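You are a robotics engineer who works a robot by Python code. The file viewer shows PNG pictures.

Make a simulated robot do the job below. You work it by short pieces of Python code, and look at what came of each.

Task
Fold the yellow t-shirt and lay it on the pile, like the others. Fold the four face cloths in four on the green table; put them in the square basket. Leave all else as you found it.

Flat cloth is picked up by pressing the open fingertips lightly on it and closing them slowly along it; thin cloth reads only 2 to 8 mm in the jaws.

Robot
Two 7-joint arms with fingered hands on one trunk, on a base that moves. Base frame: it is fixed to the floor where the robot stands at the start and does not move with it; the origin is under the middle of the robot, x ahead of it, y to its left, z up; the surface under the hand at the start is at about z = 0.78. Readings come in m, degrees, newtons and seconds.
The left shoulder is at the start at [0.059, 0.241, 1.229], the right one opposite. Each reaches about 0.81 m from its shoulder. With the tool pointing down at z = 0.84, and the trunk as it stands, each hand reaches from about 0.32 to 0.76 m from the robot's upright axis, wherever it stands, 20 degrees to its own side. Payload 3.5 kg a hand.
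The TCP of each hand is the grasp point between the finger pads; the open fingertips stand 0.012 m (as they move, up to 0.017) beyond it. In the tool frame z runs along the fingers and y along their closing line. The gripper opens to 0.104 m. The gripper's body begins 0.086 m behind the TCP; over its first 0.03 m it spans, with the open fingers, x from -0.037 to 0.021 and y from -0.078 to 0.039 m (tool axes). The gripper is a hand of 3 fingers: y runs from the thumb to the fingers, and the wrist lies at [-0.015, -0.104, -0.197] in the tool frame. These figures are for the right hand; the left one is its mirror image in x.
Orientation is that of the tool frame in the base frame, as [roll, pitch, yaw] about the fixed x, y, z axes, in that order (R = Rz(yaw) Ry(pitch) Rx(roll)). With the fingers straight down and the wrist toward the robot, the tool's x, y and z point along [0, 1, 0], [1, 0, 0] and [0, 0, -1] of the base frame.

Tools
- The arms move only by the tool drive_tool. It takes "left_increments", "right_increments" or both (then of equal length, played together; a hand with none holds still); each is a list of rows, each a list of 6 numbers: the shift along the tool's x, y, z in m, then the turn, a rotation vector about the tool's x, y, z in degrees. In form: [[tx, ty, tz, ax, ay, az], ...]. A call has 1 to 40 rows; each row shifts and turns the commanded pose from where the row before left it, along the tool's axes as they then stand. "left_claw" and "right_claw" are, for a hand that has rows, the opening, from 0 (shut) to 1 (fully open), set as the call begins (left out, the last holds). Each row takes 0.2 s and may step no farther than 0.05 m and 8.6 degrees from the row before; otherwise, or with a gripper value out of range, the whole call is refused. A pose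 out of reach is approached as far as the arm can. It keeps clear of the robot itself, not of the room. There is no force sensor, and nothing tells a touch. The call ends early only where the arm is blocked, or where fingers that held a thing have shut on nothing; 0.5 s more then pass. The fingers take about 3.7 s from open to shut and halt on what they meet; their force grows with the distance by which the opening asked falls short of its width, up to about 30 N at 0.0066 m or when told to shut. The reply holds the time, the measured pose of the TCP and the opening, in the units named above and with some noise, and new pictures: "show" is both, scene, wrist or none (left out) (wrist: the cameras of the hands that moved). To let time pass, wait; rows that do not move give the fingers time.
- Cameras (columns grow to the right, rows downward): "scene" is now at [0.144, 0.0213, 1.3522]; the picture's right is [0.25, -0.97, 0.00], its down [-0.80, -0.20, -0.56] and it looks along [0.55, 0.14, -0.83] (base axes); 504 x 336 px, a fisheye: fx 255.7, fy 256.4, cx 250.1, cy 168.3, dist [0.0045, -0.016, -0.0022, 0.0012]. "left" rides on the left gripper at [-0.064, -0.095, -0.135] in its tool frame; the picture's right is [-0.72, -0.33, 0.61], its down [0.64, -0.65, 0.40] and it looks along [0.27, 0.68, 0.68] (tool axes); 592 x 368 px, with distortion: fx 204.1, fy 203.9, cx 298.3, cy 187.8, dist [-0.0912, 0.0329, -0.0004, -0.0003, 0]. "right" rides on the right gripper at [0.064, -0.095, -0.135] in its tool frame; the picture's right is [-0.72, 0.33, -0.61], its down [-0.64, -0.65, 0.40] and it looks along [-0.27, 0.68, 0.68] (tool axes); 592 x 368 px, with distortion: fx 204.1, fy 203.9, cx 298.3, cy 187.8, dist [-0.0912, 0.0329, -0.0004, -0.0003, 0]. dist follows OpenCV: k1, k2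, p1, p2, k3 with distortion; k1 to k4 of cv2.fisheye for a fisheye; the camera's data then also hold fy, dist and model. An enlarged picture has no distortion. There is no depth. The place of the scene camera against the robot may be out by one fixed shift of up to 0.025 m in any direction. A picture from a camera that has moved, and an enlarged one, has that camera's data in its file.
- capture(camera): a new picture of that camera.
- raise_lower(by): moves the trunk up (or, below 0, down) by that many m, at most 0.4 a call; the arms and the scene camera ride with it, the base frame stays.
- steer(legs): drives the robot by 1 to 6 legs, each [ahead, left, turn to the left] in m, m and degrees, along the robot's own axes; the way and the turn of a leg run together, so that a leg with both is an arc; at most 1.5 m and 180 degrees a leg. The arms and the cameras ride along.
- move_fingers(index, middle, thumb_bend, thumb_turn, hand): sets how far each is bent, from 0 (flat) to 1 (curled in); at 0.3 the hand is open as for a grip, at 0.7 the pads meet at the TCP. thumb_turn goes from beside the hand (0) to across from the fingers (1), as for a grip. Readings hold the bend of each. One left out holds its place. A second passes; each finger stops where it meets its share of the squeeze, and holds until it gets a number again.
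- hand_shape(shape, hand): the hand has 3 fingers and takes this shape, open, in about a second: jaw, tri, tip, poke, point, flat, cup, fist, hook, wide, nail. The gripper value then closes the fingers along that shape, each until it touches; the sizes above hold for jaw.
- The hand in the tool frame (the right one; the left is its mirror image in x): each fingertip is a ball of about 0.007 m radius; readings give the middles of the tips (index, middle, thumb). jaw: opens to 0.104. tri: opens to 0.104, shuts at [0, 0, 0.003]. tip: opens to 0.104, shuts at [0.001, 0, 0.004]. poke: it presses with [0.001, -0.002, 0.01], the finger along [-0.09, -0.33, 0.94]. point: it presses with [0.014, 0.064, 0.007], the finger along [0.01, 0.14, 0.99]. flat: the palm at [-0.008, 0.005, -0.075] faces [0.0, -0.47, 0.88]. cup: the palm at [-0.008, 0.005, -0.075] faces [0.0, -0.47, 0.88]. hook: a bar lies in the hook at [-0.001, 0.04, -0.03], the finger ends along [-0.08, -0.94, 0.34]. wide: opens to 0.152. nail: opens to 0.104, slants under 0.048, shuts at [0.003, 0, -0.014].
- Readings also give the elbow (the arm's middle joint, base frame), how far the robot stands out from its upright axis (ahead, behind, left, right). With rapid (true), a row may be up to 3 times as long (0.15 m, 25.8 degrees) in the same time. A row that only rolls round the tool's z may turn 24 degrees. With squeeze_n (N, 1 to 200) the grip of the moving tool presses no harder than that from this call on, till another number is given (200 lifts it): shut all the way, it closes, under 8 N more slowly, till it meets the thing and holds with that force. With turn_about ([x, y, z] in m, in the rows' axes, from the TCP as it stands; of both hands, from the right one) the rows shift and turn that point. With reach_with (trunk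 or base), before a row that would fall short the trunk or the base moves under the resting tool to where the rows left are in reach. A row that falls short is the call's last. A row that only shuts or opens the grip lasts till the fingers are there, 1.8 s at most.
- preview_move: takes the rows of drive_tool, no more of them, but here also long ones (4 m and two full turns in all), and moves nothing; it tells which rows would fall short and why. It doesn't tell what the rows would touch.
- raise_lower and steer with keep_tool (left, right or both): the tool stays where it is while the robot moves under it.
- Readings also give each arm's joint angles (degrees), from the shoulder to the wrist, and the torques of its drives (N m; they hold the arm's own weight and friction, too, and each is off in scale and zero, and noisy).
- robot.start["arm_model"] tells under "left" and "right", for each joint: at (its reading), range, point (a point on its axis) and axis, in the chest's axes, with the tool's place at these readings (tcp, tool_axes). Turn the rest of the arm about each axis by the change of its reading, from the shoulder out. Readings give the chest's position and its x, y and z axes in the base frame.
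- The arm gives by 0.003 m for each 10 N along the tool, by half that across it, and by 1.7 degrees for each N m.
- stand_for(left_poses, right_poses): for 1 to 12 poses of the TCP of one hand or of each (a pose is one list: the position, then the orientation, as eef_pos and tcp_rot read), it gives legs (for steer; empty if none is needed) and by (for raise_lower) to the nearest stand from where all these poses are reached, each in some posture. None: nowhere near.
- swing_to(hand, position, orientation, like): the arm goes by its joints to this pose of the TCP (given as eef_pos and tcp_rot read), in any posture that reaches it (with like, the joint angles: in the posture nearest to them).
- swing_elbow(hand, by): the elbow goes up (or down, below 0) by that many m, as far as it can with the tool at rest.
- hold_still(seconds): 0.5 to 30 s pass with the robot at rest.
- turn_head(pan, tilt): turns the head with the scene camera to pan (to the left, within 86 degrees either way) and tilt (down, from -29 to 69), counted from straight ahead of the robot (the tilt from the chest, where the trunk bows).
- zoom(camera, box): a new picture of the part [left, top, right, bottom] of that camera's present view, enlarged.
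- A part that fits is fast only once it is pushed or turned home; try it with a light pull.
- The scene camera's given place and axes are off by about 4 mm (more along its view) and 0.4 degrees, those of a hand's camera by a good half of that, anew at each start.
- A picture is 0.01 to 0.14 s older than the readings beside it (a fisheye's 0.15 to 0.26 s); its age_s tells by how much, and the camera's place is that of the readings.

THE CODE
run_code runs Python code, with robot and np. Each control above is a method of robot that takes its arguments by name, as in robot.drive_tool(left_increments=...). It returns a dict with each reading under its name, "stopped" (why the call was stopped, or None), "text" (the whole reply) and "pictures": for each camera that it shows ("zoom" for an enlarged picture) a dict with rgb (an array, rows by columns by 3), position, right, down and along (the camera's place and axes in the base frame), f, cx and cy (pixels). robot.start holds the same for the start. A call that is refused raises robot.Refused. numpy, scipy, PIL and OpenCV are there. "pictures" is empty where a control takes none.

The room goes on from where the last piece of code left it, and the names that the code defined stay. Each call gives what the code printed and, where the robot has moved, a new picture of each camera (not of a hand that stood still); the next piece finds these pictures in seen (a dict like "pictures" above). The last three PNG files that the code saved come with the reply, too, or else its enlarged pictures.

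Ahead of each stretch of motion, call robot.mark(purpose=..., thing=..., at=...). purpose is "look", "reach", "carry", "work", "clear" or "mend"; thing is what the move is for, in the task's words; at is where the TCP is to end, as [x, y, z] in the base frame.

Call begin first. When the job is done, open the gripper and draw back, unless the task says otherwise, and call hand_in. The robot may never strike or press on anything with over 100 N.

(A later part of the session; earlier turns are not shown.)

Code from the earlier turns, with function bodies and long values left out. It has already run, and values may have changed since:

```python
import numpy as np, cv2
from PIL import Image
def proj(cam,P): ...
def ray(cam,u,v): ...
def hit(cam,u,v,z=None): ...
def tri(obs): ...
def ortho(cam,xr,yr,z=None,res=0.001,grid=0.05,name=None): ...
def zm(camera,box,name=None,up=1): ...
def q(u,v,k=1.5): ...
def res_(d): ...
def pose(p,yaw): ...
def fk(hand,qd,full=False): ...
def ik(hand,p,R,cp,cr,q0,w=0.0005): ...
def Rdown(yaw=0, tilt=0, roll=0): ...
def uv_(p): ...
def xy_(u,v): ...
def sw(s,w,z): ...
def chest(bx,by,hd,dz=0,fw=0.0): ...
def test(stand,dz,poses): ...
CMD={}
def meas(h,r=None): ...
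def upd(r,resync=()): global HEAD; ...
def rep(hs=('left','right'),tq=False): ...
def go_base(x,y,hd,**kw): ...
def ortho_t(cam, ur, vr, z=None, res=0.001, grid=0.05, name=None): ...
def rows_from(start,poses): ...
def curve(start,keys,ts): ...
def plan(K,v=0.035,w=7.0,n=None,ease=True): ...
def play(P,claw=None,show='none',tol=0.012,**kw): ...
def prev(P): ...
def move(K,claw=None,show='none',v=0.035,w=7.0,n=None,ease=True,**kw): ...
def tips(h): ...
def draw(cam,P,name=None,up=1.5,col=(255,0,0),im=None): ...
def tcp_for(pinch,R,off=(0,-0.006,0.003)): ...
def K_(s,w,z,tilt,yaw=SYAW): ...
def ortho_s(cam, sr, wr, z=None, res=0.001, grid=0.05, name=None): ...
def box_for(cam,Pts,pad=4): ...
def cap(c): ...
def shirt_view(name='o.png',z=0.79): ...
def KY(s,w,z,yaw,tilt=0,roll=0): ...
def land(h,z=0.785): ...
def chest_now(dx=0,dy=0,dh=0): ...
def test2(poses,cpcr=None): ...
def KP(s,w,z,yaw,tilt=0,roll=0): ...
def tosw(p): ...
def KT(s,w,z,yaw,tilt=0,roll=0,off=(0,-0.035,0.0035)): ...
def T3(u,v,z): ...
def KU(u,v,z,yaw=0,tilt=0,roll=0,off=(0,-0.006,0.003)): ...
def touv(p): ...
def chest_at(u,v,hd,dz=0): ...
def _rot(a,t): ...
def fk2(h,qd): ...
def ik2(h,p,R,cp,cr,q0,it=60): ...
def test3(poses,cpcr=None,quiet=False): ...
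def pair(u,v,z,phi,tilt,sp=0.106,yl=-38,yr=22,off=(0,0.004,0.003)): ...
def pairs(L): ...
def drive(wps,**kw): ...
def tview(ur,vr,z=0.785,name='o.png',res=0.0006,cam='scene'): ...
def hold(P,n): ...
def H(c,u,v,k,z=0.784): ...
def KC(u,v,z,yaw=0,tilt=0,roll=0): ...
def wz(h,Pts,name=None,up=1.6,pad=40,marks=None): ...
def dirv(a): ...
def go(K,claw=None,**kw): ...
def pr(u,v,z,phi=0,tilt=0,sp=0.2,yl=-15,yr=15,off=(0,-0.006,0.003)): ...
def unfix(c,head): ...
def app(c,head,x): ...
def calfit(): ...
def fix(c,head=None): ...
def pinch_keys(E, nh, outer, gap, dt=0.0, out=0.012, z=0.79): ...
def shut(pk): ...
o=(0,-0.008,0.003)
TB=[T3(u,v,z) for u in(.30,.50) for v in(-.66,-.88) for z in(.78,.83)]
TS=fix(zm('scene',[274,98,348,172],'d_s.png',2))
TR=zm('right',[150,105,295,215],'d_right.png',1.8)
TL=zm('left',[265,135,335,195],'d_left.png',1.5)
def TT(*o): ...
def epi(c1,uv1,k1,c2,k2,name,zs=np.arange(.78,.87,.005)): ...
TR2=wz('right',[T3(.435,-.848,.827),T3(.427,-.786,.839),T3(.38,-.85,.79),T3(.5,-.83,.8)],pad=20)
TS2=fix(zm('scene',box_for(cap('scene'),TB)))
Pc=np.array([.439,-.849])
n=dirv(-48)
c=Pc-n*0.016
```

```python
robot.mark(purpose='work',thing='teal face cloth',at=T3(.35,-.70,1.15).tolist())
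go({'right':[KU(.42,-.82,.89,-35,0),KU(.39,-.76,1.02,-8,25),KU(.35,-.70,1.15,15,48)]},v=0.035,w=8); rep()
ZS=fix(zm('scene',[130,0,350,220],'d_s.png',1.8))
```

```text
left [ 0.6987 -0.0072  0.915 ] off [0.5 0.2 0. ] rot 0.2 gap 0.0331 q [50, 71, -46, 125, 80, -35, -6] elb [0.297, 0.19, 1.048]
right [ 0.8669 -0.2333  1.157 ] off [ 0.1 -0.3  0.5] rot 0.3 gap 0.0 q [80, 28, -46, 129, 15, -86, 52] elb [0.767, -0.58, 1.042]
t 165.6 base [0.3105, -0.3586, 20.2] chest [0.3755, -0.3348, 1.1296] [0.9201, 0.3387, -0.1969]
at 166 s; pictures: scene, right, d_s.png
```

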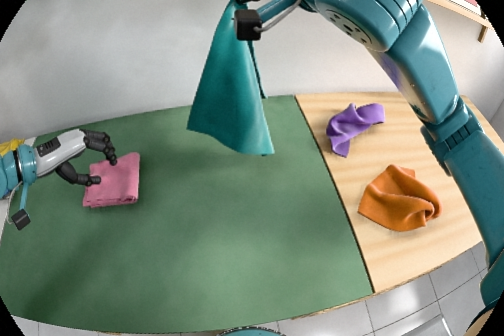

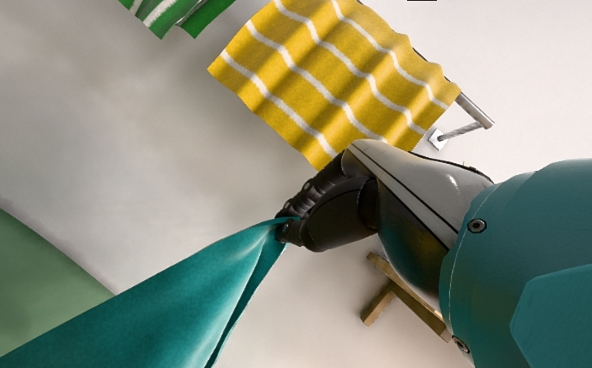

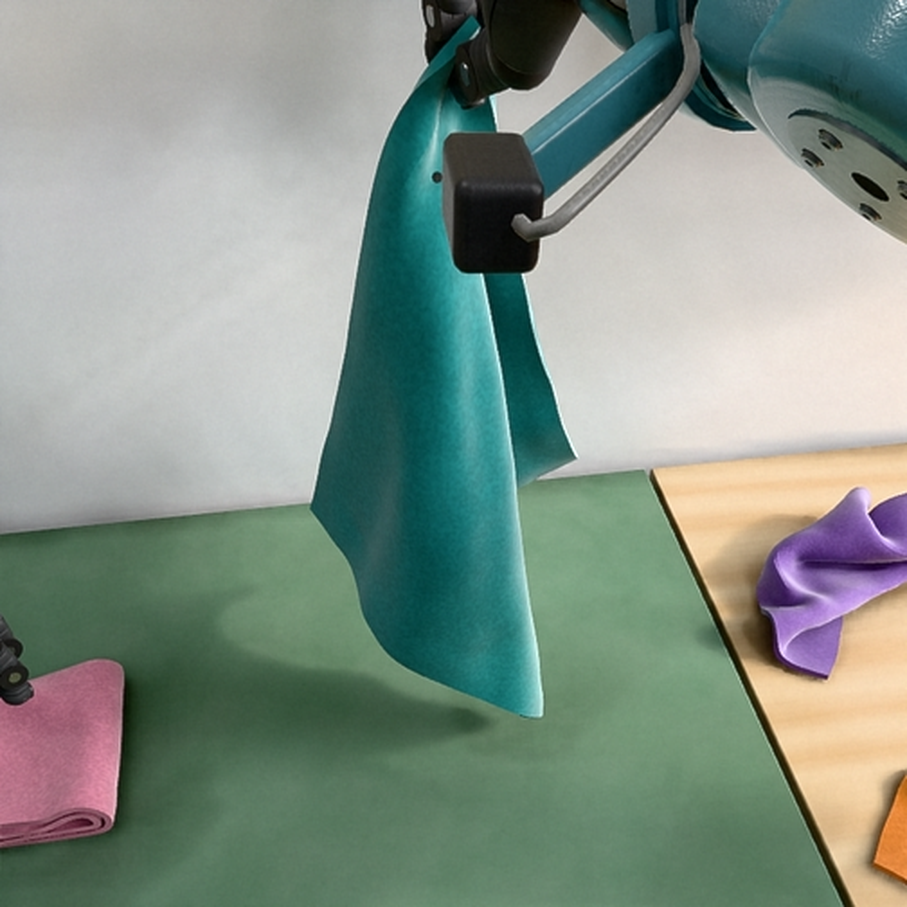

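```python
ZL=wz('left',[T3(.35,-.62,.9),T3(.35,-.72,.79),T3(.35,-.68,1.05),T3(.42,-.62,.9),T3(.28,-.62,.9)],pad=15)
draw(ZL,np.array([hit(ZS,*q(311,507,1.8),z) for z in np.arange(.86,.95,.01)]),'d_left.png',up=1.8);
print([touv(hit(ZS,*q(311,507,1.8),z))[0] for z in (.88,.9,.92)])
```

```text
[array([ 0.458, -0.596,  0.88 ]), array([ 0.432, -0.599,  0.9  ]), array([ 0.406, -0.601,  0.92 ])]
at 169 s; pictures: d_left.png
```

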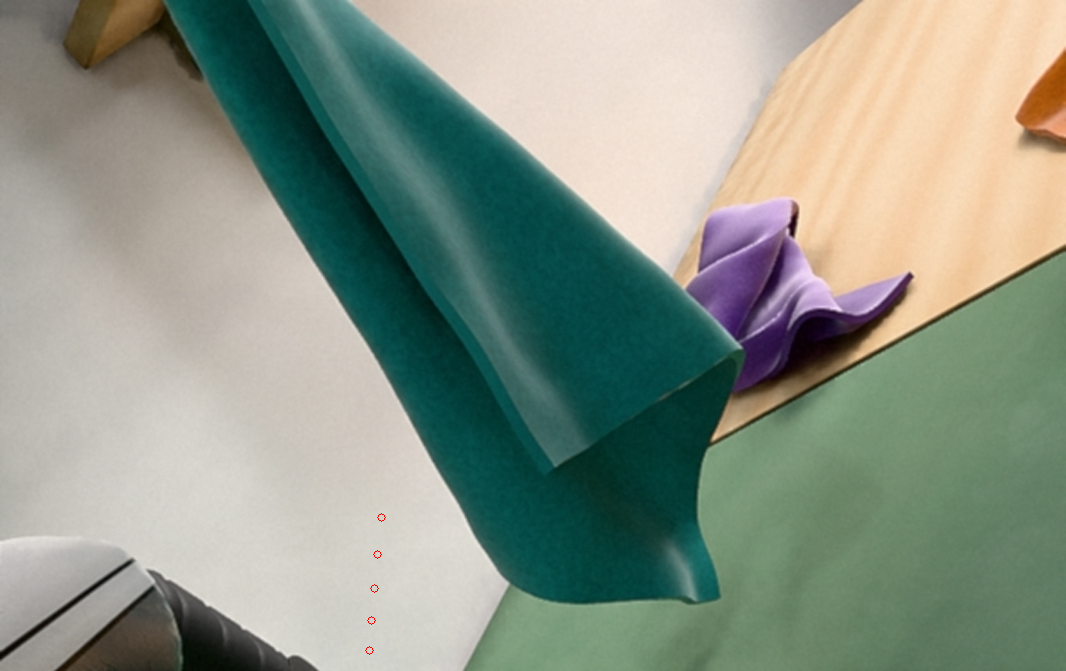

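```python
ZS=fix(zm('scene',[140,0,330,190],'d_s.png',1.8))
ZL=wz('left',[T3(.35,-.62,.9),T3(.35,-.72,.79),T3(.35,-.68,1.05),T3(.42,-.62,.9),T3(.28,-.62,.9)],'d_left.png',pad=15,up=1.8)
Image.fromarray(cap('right')['rgb']).save('d_right.png')
```

```text
at 173 s; pictures: d_s.png, d_left.png, d_right.png
```

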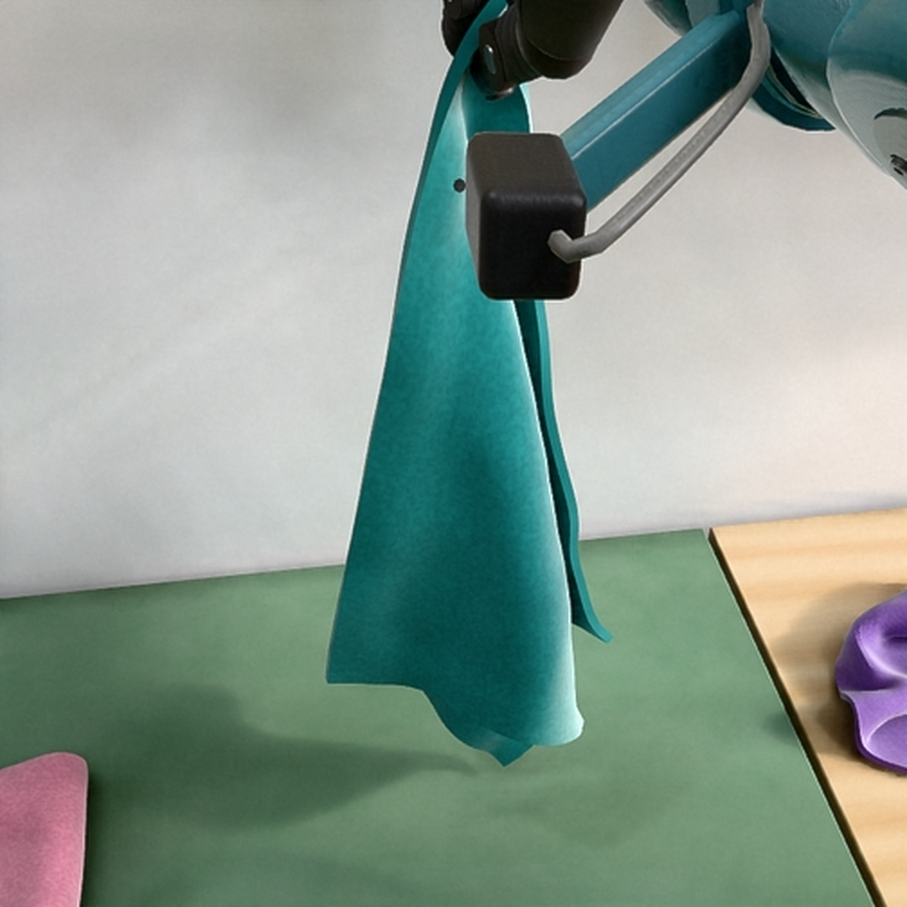

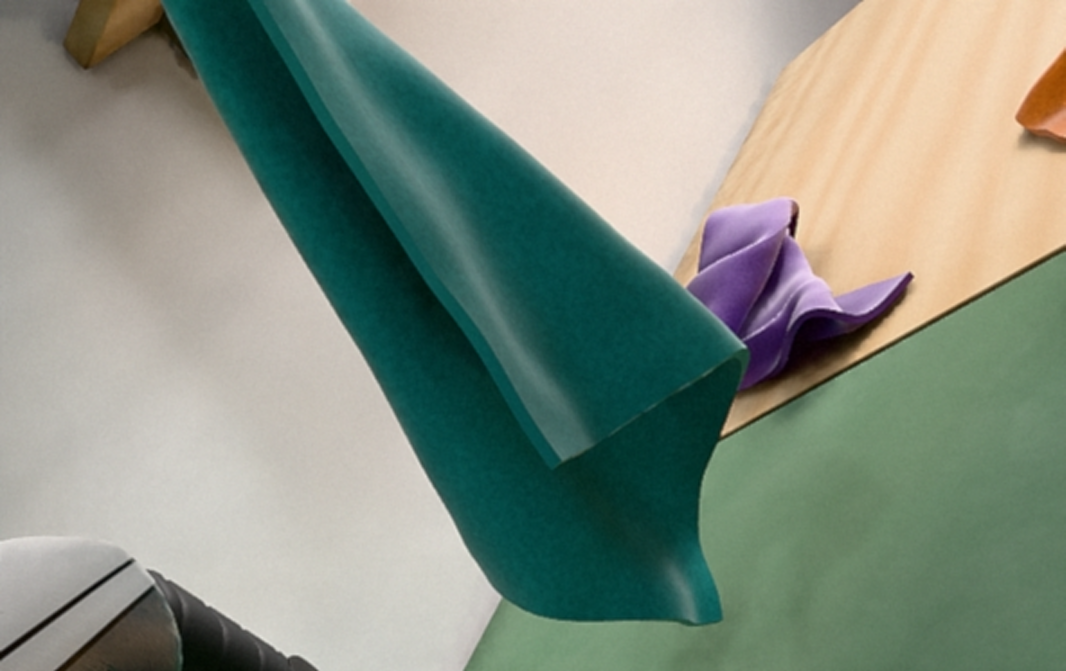

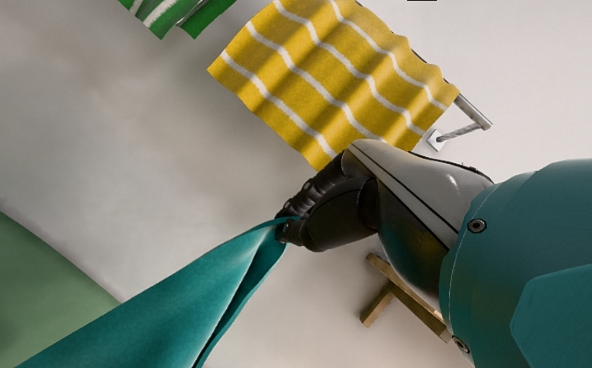

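```python
def on_poly(c1,uv1,k1,c2,poly,k2):
    poly=np.array(poly,float); best=None
    for a,b in zip(poly[:-1],poly[1:]):
        for t in np.linspace(0,1,30):
            uv=a+(b-a)*t; p,e=tri([(c1,*q(*uv1,k1)),(c2,*q(*uv,k2))])
            if best is None or e[0]<best[0]: best=(e[0],p)
    return touv(best[1])[0],round(best[0]*1000,1)
print('S',TT((ZS,328,682,1.8),(ZL,558,465,1.8)))
print('up edge',on_poly(ZS,(345,560),1.8,ZL,[(558,465),(480,345),(400,230),(320,110)],1.8))
print('low edge',on_poly(ZS,(380,684),1.8,ZL,[(558,465),(660,402),(745,352)],1.8),on_poly(ZS,(425,689),1.8,ZL,[(558,465),(660,402),(745,352)],1.8))
print('bottom',TT((ZS,505,765,1.8),(ZL,720,622,1.8)), 'tipfold',TT((ZS,582,730,1.8),(ZL,747,355,1.8)))
```

```text
S (array([ 0.317, -0.609,  0.922]), array([2.9, 2.9]))
up edge (array([ 0.316, -0.627,  0.993]), 0.1)
low edge (array([ 0.326, -0.632,  0.912]), 0.2) (array([ 0.327, -0.654,  0.904]), 0.2)
bottom (array([ 0.37 , -0.698,  0.787]), array([0.9, 0.9])) tipfold (array([ 0.31 , -0.731,  0.876]), array([2.3, 2.3]))
at 173 s; pictures: none, as the robot has not moved
```

```python
robot.mark(purpose='reach',thing='teal face cloth',at=T3(.32,-.629,.932).tolist())
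go({'left':[KC(.29,-.50,.945,-20,10,-40),KC(.312,-.575,.947,10,0,-72)]},claw={'left':0.5},w=8); rep(('left',))
ZS=fix(zm('scene',[160,50,300,190],'d_s.png',1.8))
ZL=wz('left',[T3(.317,-.609,.922),T3(.316,-.627,.993),T3(.327,-.654,.904)],'d_left.png',pad=45,up=1.6,marks=[T3(.317,-.609,.922)])
```

```text
left [ 0.7872 -0.1298  0.9469] off [ 0.1 -0.3 -0.1] rot 0.3 gap 0.0507 q [33, 37, -34, 122, 34, -38, 91] elb [0.36, 0.096, 0.903]
t 176.2 base [0.3105, -0.3586, 20.2] chest [0.3751, -0.3349, 1.1305] [0.9202, 0.3388, -0.1959]
at 176 s; pictures: scene, left, d_s.png, d_left.png
```

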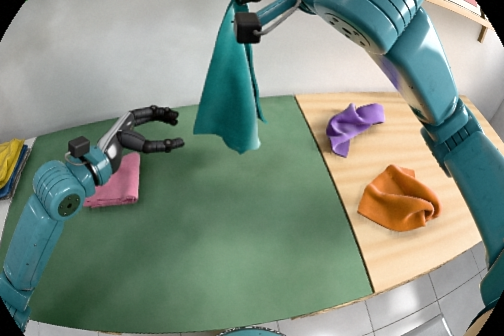

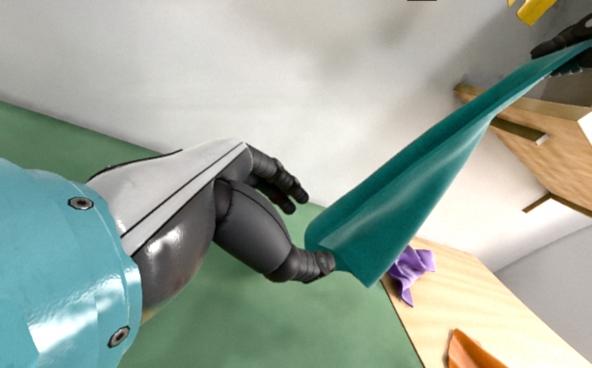

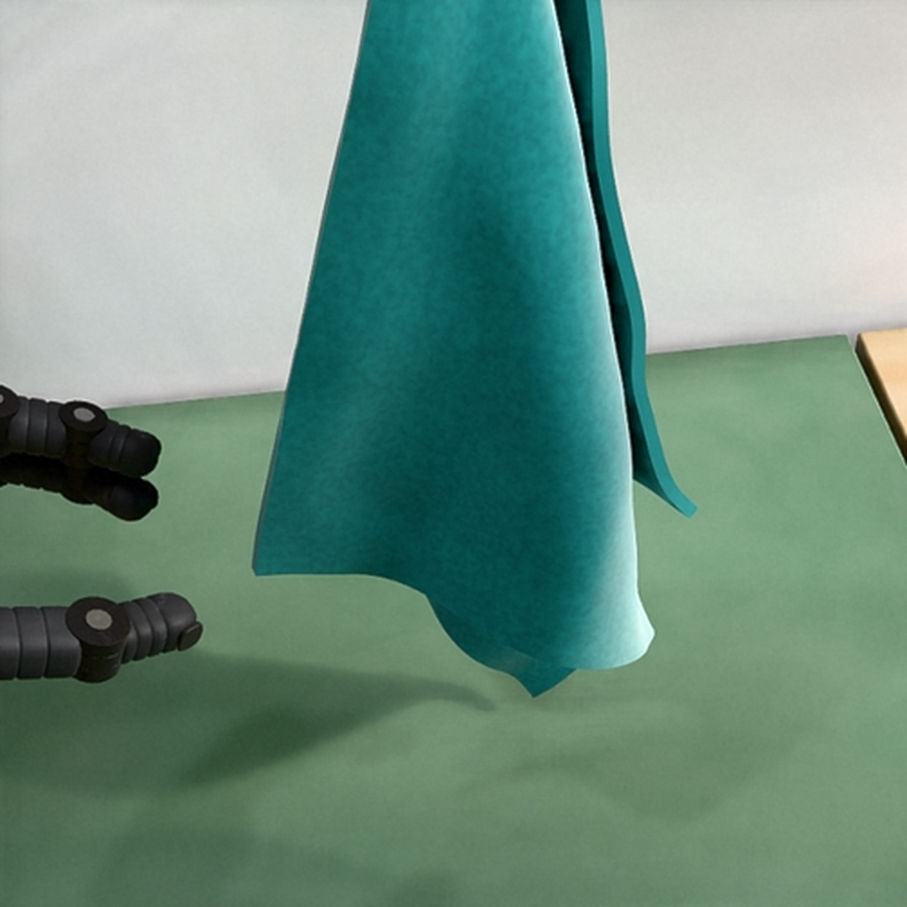

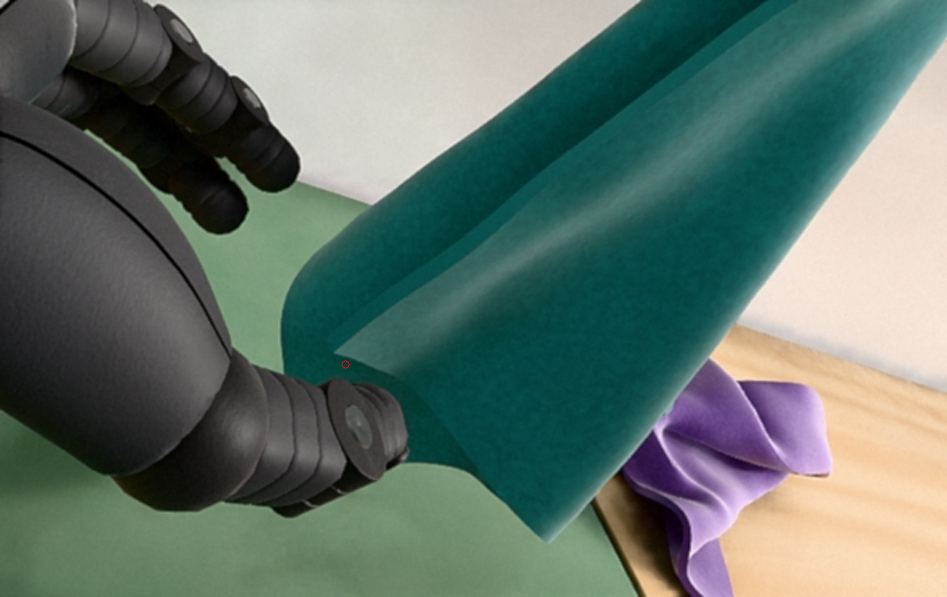

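```python
S_,e=TT((ZS,254,573,1.8),(ZL,333,352,1.6)); print(S_,e)
g=np.array([.320,-.609,.922])*0.5+S_*0.5+np.array([.002,-.021,.010])
go({'left':[KU(*g,10,0,-72,off=(0,-.003,.003))]},v=0.02)
go({'left':[CMD['left']]},n=2,ease=False,claw={'left':0}); rep(('left',),tq=True)
ZL=zm('left',[260,160,410,300],'d_left.png',1.4); ZS=fix(zm('scene',[160,50,300,190],'d_s.png',1.5))
```

```text
[ 0.316 -0.603  0.926] [0.3 0.3]
left [ 0.8129 -0.171   0.9344] off [-0.6  0.7 -0.5] rot 0.3 gap 0.0 q [35, 27, -38, 117, 27, -40, 90] elb [0.39, 0.057, 0.882]
   tq [9.79, 1.47, 3.99, 4.94, -0.13, 0.95, 0.05] tips [[-0.0068, 0.002, 0.0037], [0.011, -0.0003, 0.0041], [-0.0008, -0.0113, 0.0038]] bend [0.7, 0.71, 0.69, 1.0]
t 181.2 base [0.3105, -0.3586, 20.2] chest [0.3751, -0.3349, 1.1305] [0.9202, 0.3388, -0.1959]
at 182 s; pictures: scene, left, d_left.png, d_s.png
```

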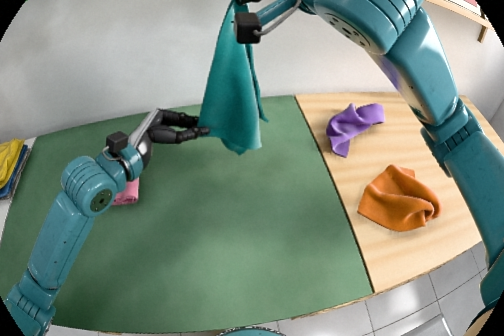

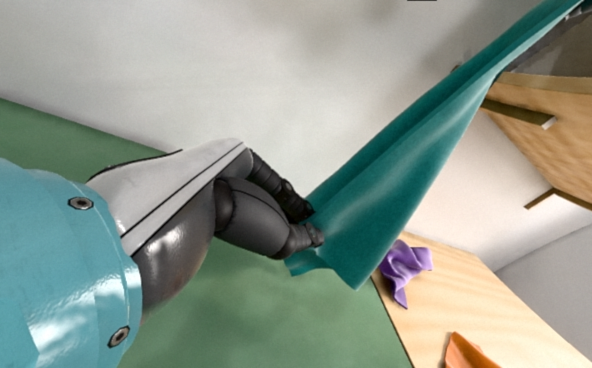

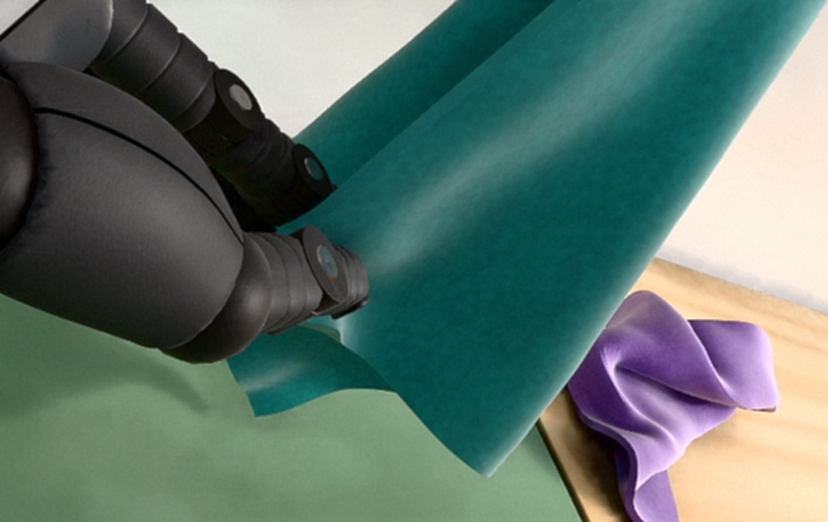

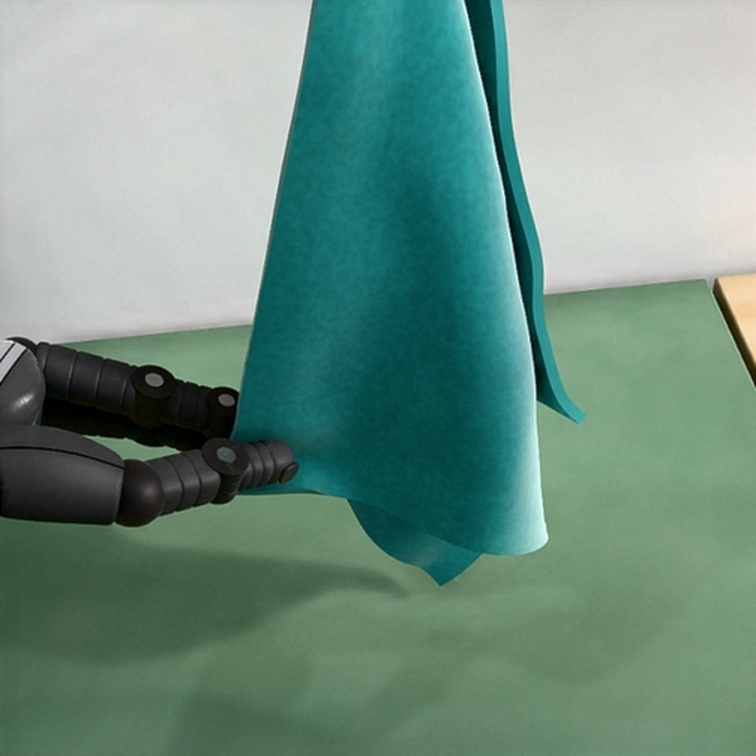

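```python
robot.mark(purpose='work',thing='teal face cloth',at=T3(.30,-.65,1.07).tolist())
Kp=pairs([pr(.305,-.65,1.075,0,36,.222,-18,18)])
K={'left':[KU(.315,-.565,1.0,-2,20,-38),Kp['left'][0]],'right':[KU(.33,-.735,1.125,17,42),Kp['right'][0]]}
go(K,v=0.025,w=7); rep()
upd(robot.hold_still(seconds=1.0))
ZS=fix(zm('scene',[110,0,330,220],'d_s.png',1.8))
```

```text
left [ 0.7705 -0.0976  1.0801] off [-0.8  0.3 -0.9] rot 0.1 gap 0.0 q [77, 37, -51, 138, 25, -87, 57] elb [0.478, 0.134, 1.038]
right [ 0.846  -0.3049  1.081 ] off [-0.3 -0.1  0. ] rot 0.3 gap 0.0 q [69, 44, -40, 140, 30, -83, 52] elb [0.737, -0.668, 1.022]
t 184.7 base [0.3105, -0.3586, 20.2] chest [0.3753, -0.3347, 1.1299] [0.9201, 0.3388, -0.1965]
at 186 s; pictures: scene, right, left, d_s.png
```

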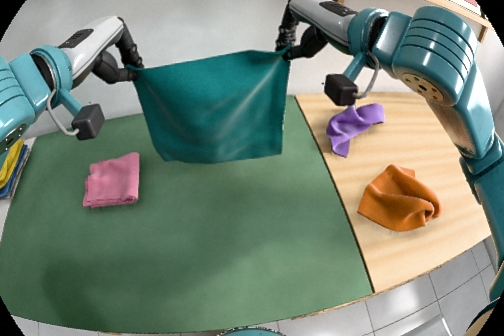

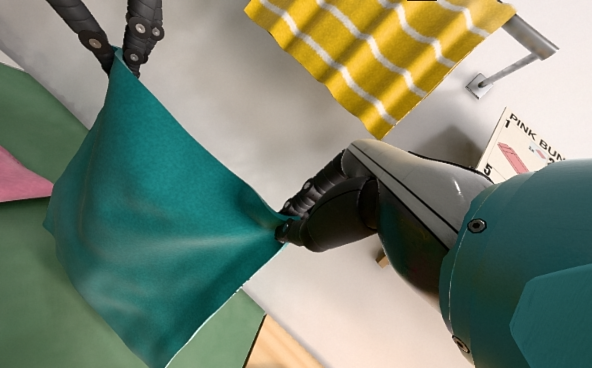

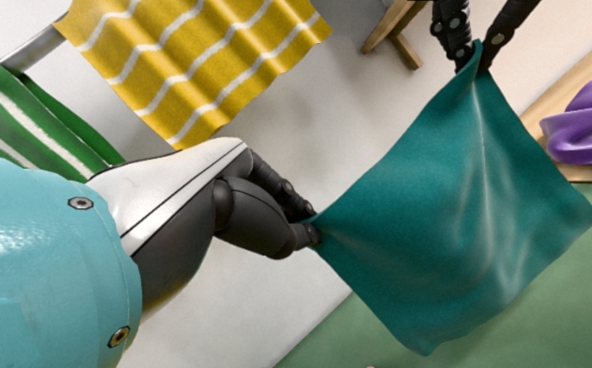

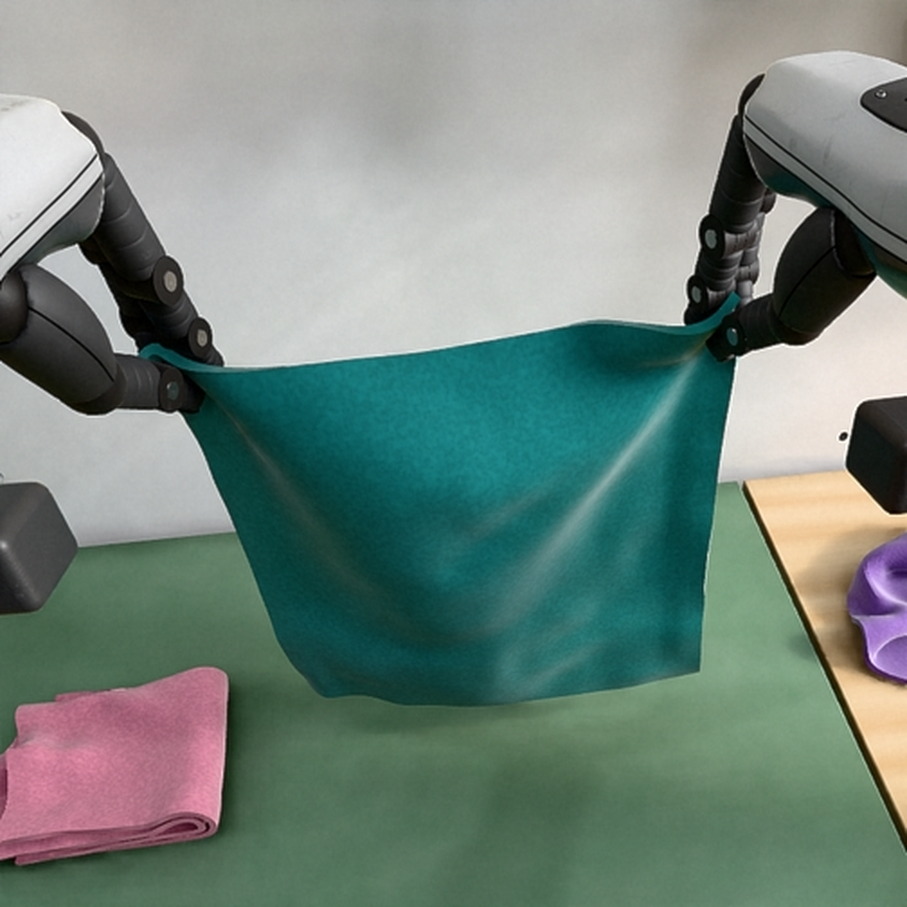

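```python
print(TT((ZS,700,671,1.8),(seen['left'],591,207,1)))
def lay(vc,sp,u0=.28,uend=.525,L=0.24,yy=18):
    zt=0.782+L
    return pairs([pr(u0,vc,zt+.02,0,32,sp-.002,-yy,yy),pr(u0+.006,vc,zt-.004,0,28,sp,-yy,yy),pr(u0+.04,vc,zt-.027,0,22,sp,-yy,yy),pr(u0+.11,vc,zt-.085,0,14,sp,-yy,yy),pr(u0+.19,vc,.865,0,10,sp,-yy,yy),pr(uend,vc,.835,0,10,sp,-yy,yy)])
go(lay(-.65,.227),v=0.024); rep()
zc=tview((.2,.52),(-.84,-.46),z=0.784)
```

```text
(array([ 0.302, -0.771,  0.867]), array([4.8, 4.8]))
left [ 0.9792 -0.0207  0.839 ] off [-0.4 -0.1  0. ] rot 0.2 gap 0.0 q [77, 11, -59, 50, 42, -47, 19] elb [0.563, 0.024, 1.017]
right [ 1.0561 -0.2309  0.8392] off [0.3 0.  0.2] rot 0.2 gap 0.0 q [74, 16, -53, 54, 43, -49, 13] elb [0.752, -0.518, 1.006]
t 191.0 base [0.3105, -0.3586, 20.2] chest [0.3752, -0.3348, 1.1303] [0.9202, 0.3388, -0.1961]
at 191 s; pictures: scene, right, left, o.png
```

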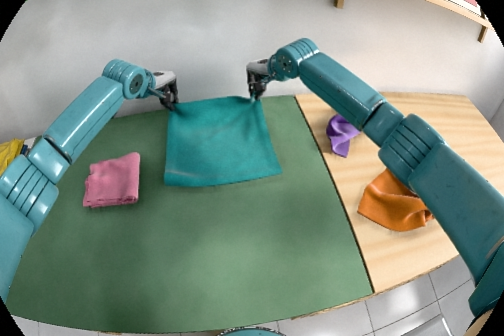

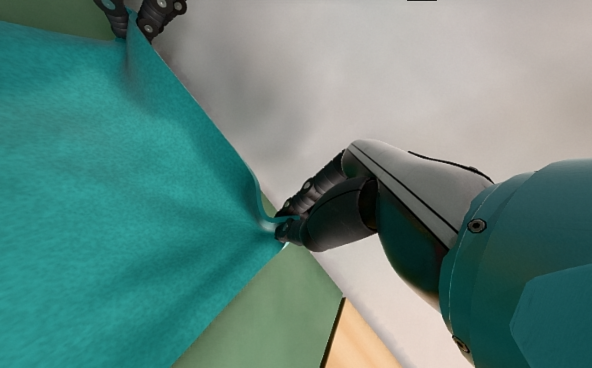

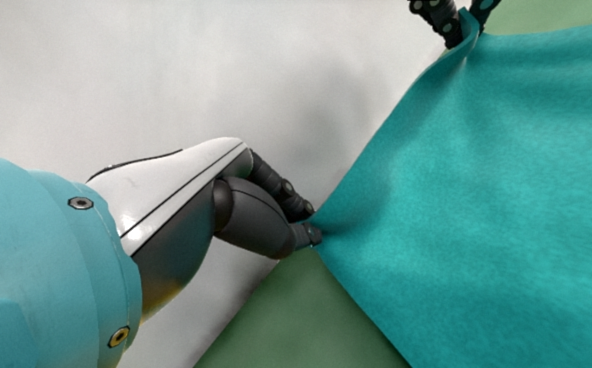

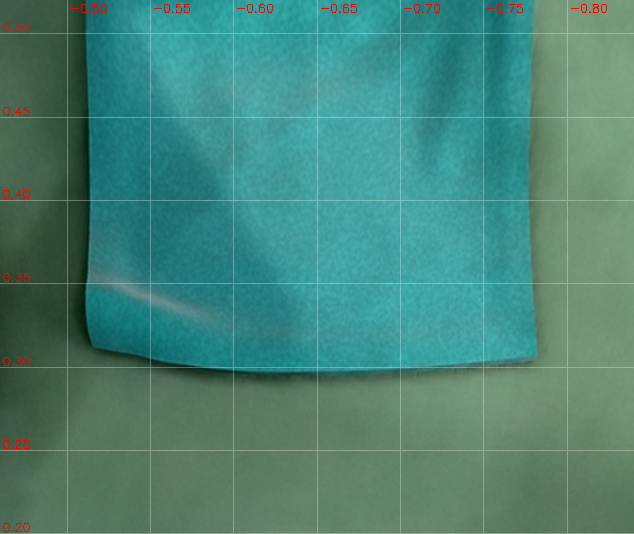

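```python
ZS=fix(zm('scene',[150,140,215,205],'d_s.png',1.6))
```

```text
at 191 s; pictures: d_s.png
```

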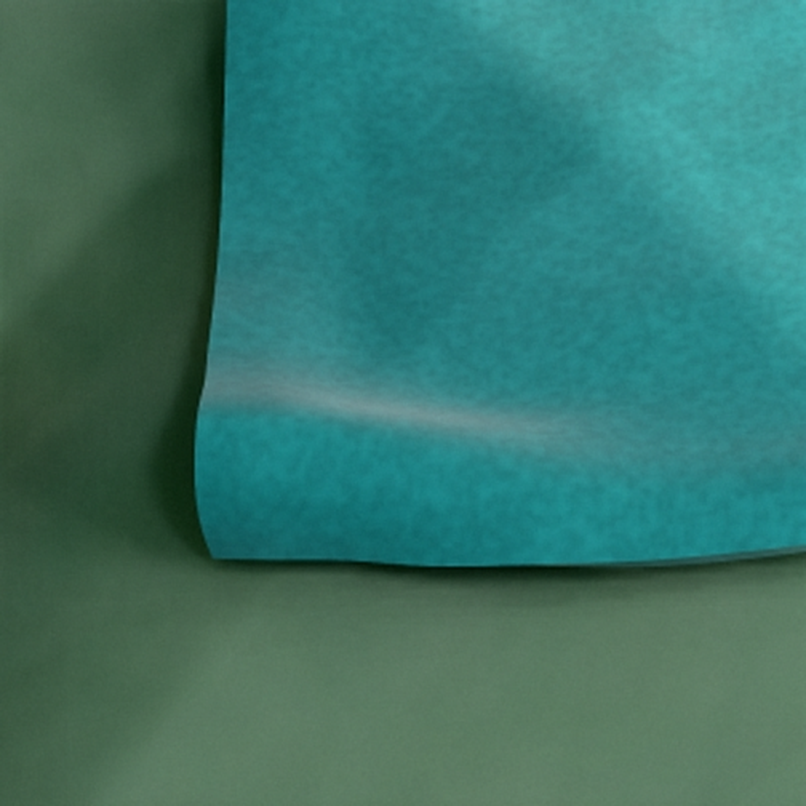

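```python
def fold1(vc,sp,uf,ue,phi=0,yy=18):
    um=(uf+ue)/2
    return pairs([pr(uf-.03,vc,.872,0,13,sp,-yy,yy),pr(um+.005,vc,.895,phi/2,19,sp,-yy,yy),pr(ue+.045,vc,.852,phi,26,sp,-yy,yy),pr(ue,vc,.803,phi,31,sp,-yy,yy)])
go(fold1(-.65,.227,.525,.324),v=0.024); rep()
zc=tview((.24,.48),(-.84,-.46),z=0.788)
ZL=zm('left',[250,130,480,330],'d_left.png',1.4);ZR=zm('right',[110,130,345,330],'d_right.png',1.4)
```

```text
left [ 0.7877 -0.0888  0.8079] off [-1.2  0.3 -0.8] rot 0.3 gap 0.0 q [40, 37, -60, 117, -12, -53, 62] elb [0.381, 0.098, 0.91]
right [ 0.8656 -0.3002  0.8089] off [0.2 0.2 0.2] rot 0.2 gap 0.0 q [31, 42, -48, 119, -7, -47, 55] elb [0.633, -0.694, 0.907]
t 194.2 base [0.3105, -0.3586, 20.2] chest [0.3754, -0.3349, 1.1301] [0.9201, 0.3388, -0.1964]
at 194 s; pictures: scene, right, left, o.png, d_left.png, d_right.png
```

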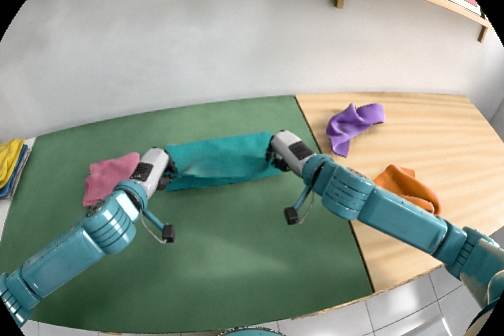

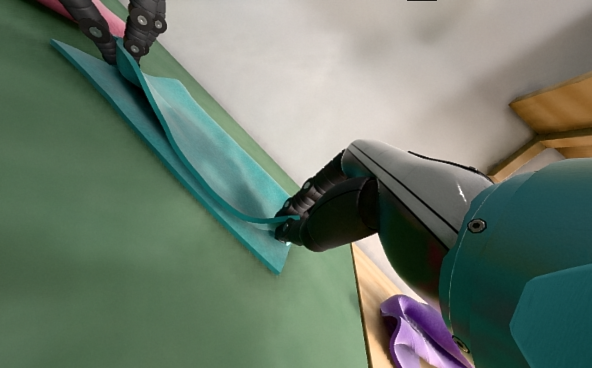

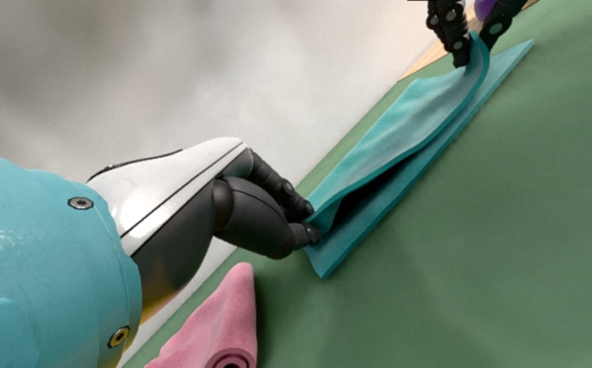

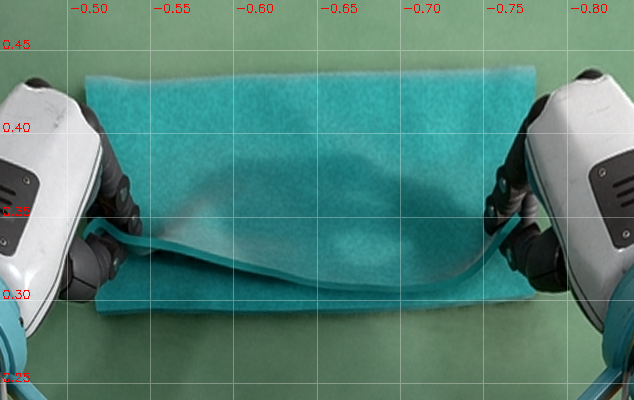

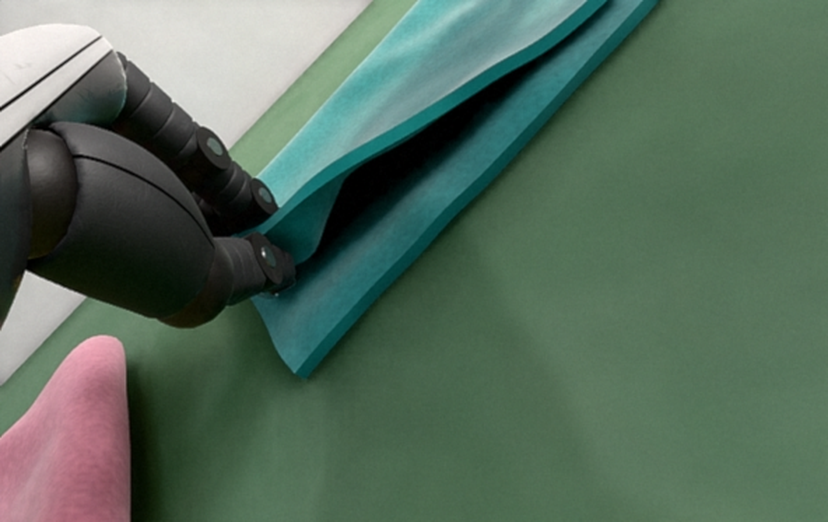

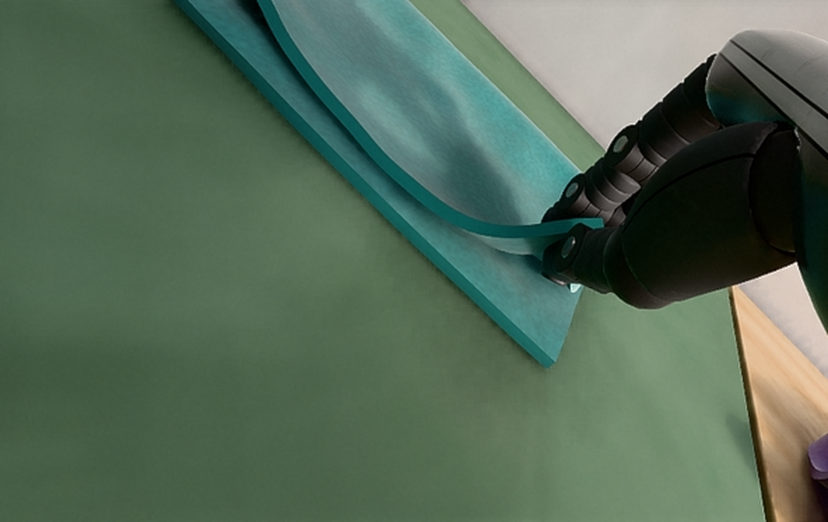

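```python
def release1(vc,sp,ue,phi=0,yy=18,cl=0.3,cr=0.3):
    go(pairs([pr(ue-.002,vc,.805,phi,31,sp+.002,-yy,yy),pr(ue-.016,vc,.815,phi,30,sp+.005,-yy,yy),pr(ue-.032,vc,.85,phi,24,sp+.01,-yy,yy)]),v=0.012,ease=False,wait=2,claw={'left':cl,'right':cr})
go(pairs([pr(.312,-.649,.801,0,31,.227,-18,18)]),n=2,ease=False)
robot.mark(purpose='clear',thing='teal face cloth',at=T3(.28,-.65,.85).tolist())
release1(-.649,.227,.312,cl=0.5,cr=0.38)
robot.mark(purpose='reach',thing='teal face cloth',at=T3(.365,-.53,.79).tolist())
go({'left':[KC(.28,-.43,.885,-50,12),KC(.30,-.34,.89,-80,4)],'right':[KC(.32,-.70,.88,55,10),KC(.36,-.58,.85,88,0)]},w=8); rep()
zc=tview((.24,.48),(-.84,-.46),z=0.788)
ZR=wz('right',[T3(.29,-.51,.78),T3(.44,-.51,.78),T3(.44,-.58,.78),T3(.29,-.58,.78)],pad=10)
ZL=wz('left',[T3(.29,-.51,.78),T3(.44,-.51,.78),T3(.44,-.58,.78),T3(.29,-.58,.78)],pad=10)
Image.fromarray(np.hstack([ortho_t(c,(0.26,0.46),(-.62,-.46),z=0.786,res=0.0004,grid=0.02) for c in(ZR,ZL)])).save('o2.png')
```

```text
left [0.695  0.0877 0.89  ] off [-0.8  0.3  0. ] rot 0.3 gap 0.0522 q [74, 61, -60, 88, 112, -73, -61] elb [0.371, 0.187, 1.06]
right [ 0.8344 -0.1181  0.8501] off [ 0.5 -0.3  0.1] rot 0.1 gap 0.0412 q [80, 6, -65, 58, 85, -69, -45] elb [0.747, -0.458, 1.029]
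t 200.4 base [0.3105, -0.3586, 20.2] chest [0.3752, -0.3351, 1.1303] [0.9202, 0.3388, -0.196]
at 200 s; pictures: scene, right, left, o.png, o2.png
```

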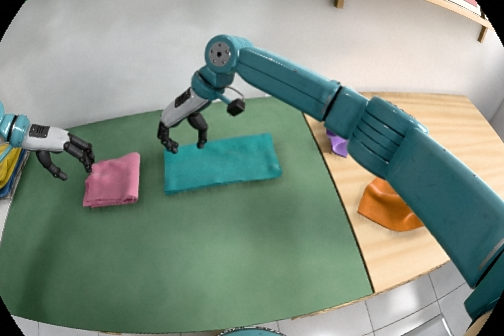

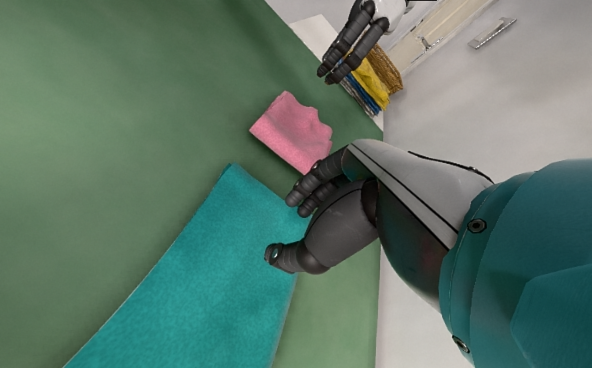

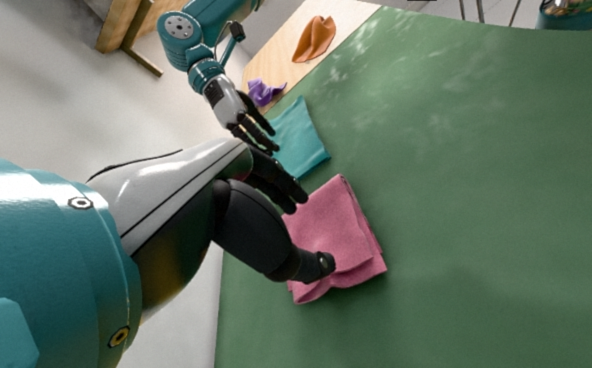

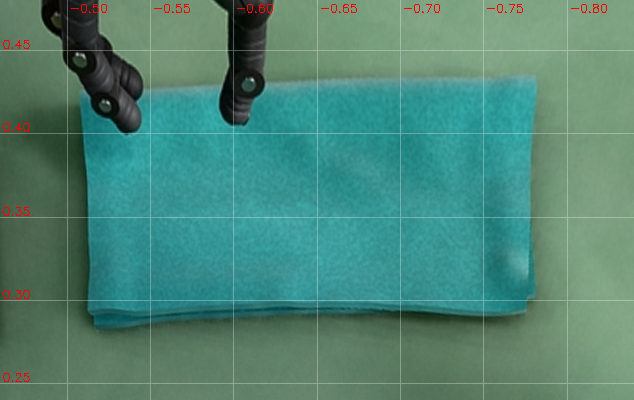

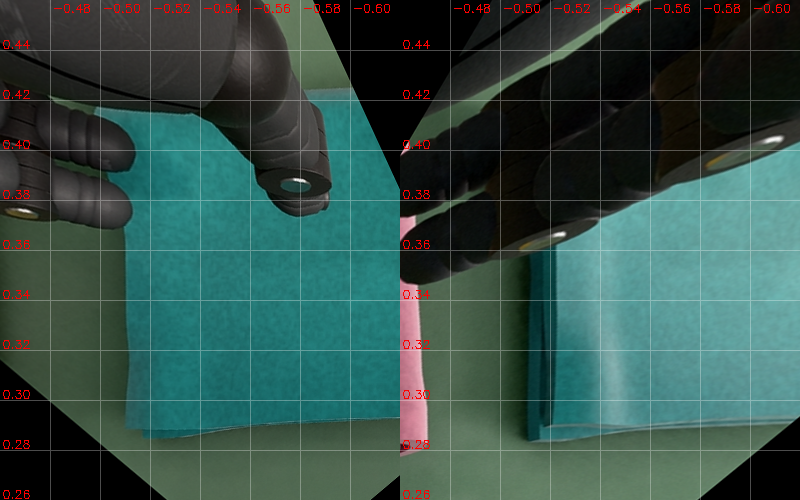

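```python
pk=pinch_keys((.352,-.513),92,'f',0.040,2)
go({'right':[KC(.353,-.54,.825,91,-1)]+pk['down']},v=0.02); rep(('right',))
shut({'right':pk}); rep(('right',),tq=True)
ZR=zm('right',[190,140,345,300],'d_right.png',1.4)
ZL=wz('left',[T3(.28,-.51,.78),T3(.43,-.51,.78),T3(.43,-.56,.8),T3(.28,-.56,.78)],'d_left.png',pad=10)
```

```text
right [ 0.8094 -0.071   0.7943] off [0.2 0.5 4.3] rot 0.3 gap 0.0422 q [83, -8, -79, 37, 97, -62, -56] elb [0.717, -0.392, 1.038]
t 202.2 base [0.3105, -0.3586, 20.2] chest [0.375, -0.3351, 1.1296] [0.9202, 0.3388, -0.1963]
right [ 0.813  -0.0789  0.7948] off [0.1 1.9 4.8] rot 0.3 gap 0.0046 q [84, -5, -82, 40, 100, -60, -56] elb [0.725, -0.403, 1.04]
   tq [10.85, 1.0, 1.04, 1.17, -0.6, 0.18, 0.03] tips [[0.0064, 0.0026, 0.0049], [-0.0116, 0.0014, 0.0047], [0.0012, -0.0203, 0.0033]] bend [0.71, 0.71, 0.61, 1.0]
t 204.5 base [0.3105, -0.3586, 20.2] chest [0.3745, -0.335, 1.1299] [0.9202, 0.3389, -0.1957]
at 205 s; pictures: scene, right, d_right.png, d_left.png
```

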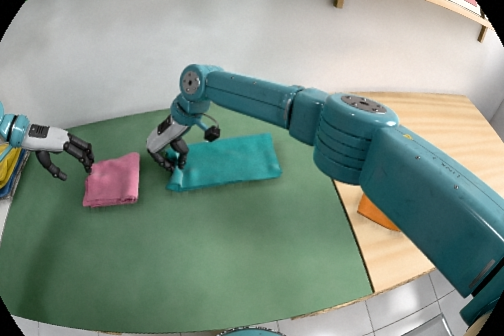

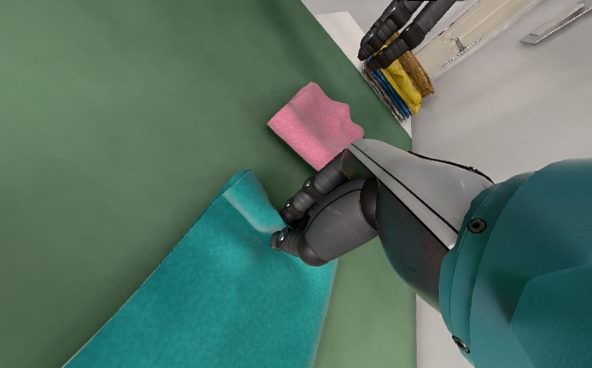

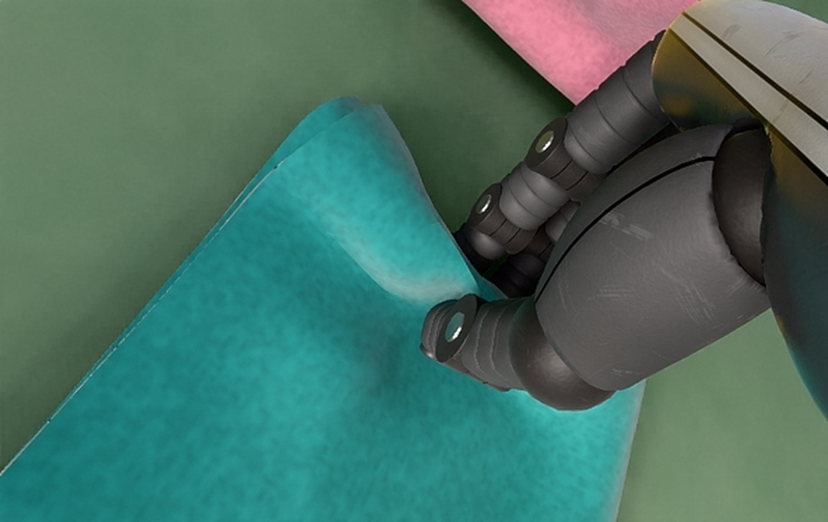

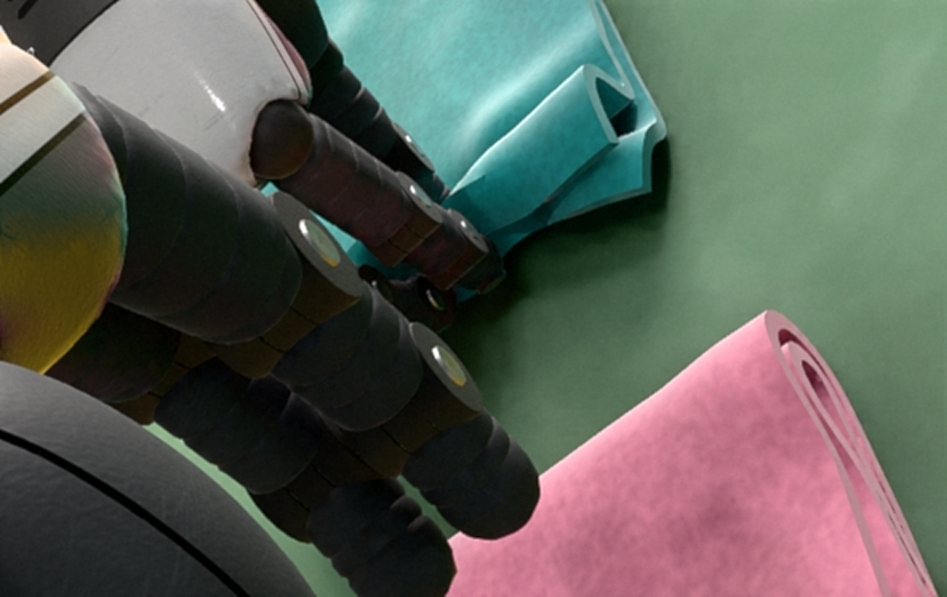

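```python
robot.mark(purpose='work',thing='teal face cloth',at=T3(.359,-.728,.81).tolist())
go({'right':[KU(.353,-.572,.83,92,4,off=o),KU(.356,-.645,.876,92,14,off=o)]},v=0.022)
ZL=wz('left',[T3(.28,-.6,.78),T3(.43,-.6,.78),T3(.43,-.66,.9),T3(.28,-.66,.9),T3(.28,-.75,.78)],'d_left.png',pad=10)
zc=fix(zm('scene',[170,100,290,200],'d_s.png',1.6))
```

```text
at 208 s; pictures: scene, right, d_left.png, d_s.png
```

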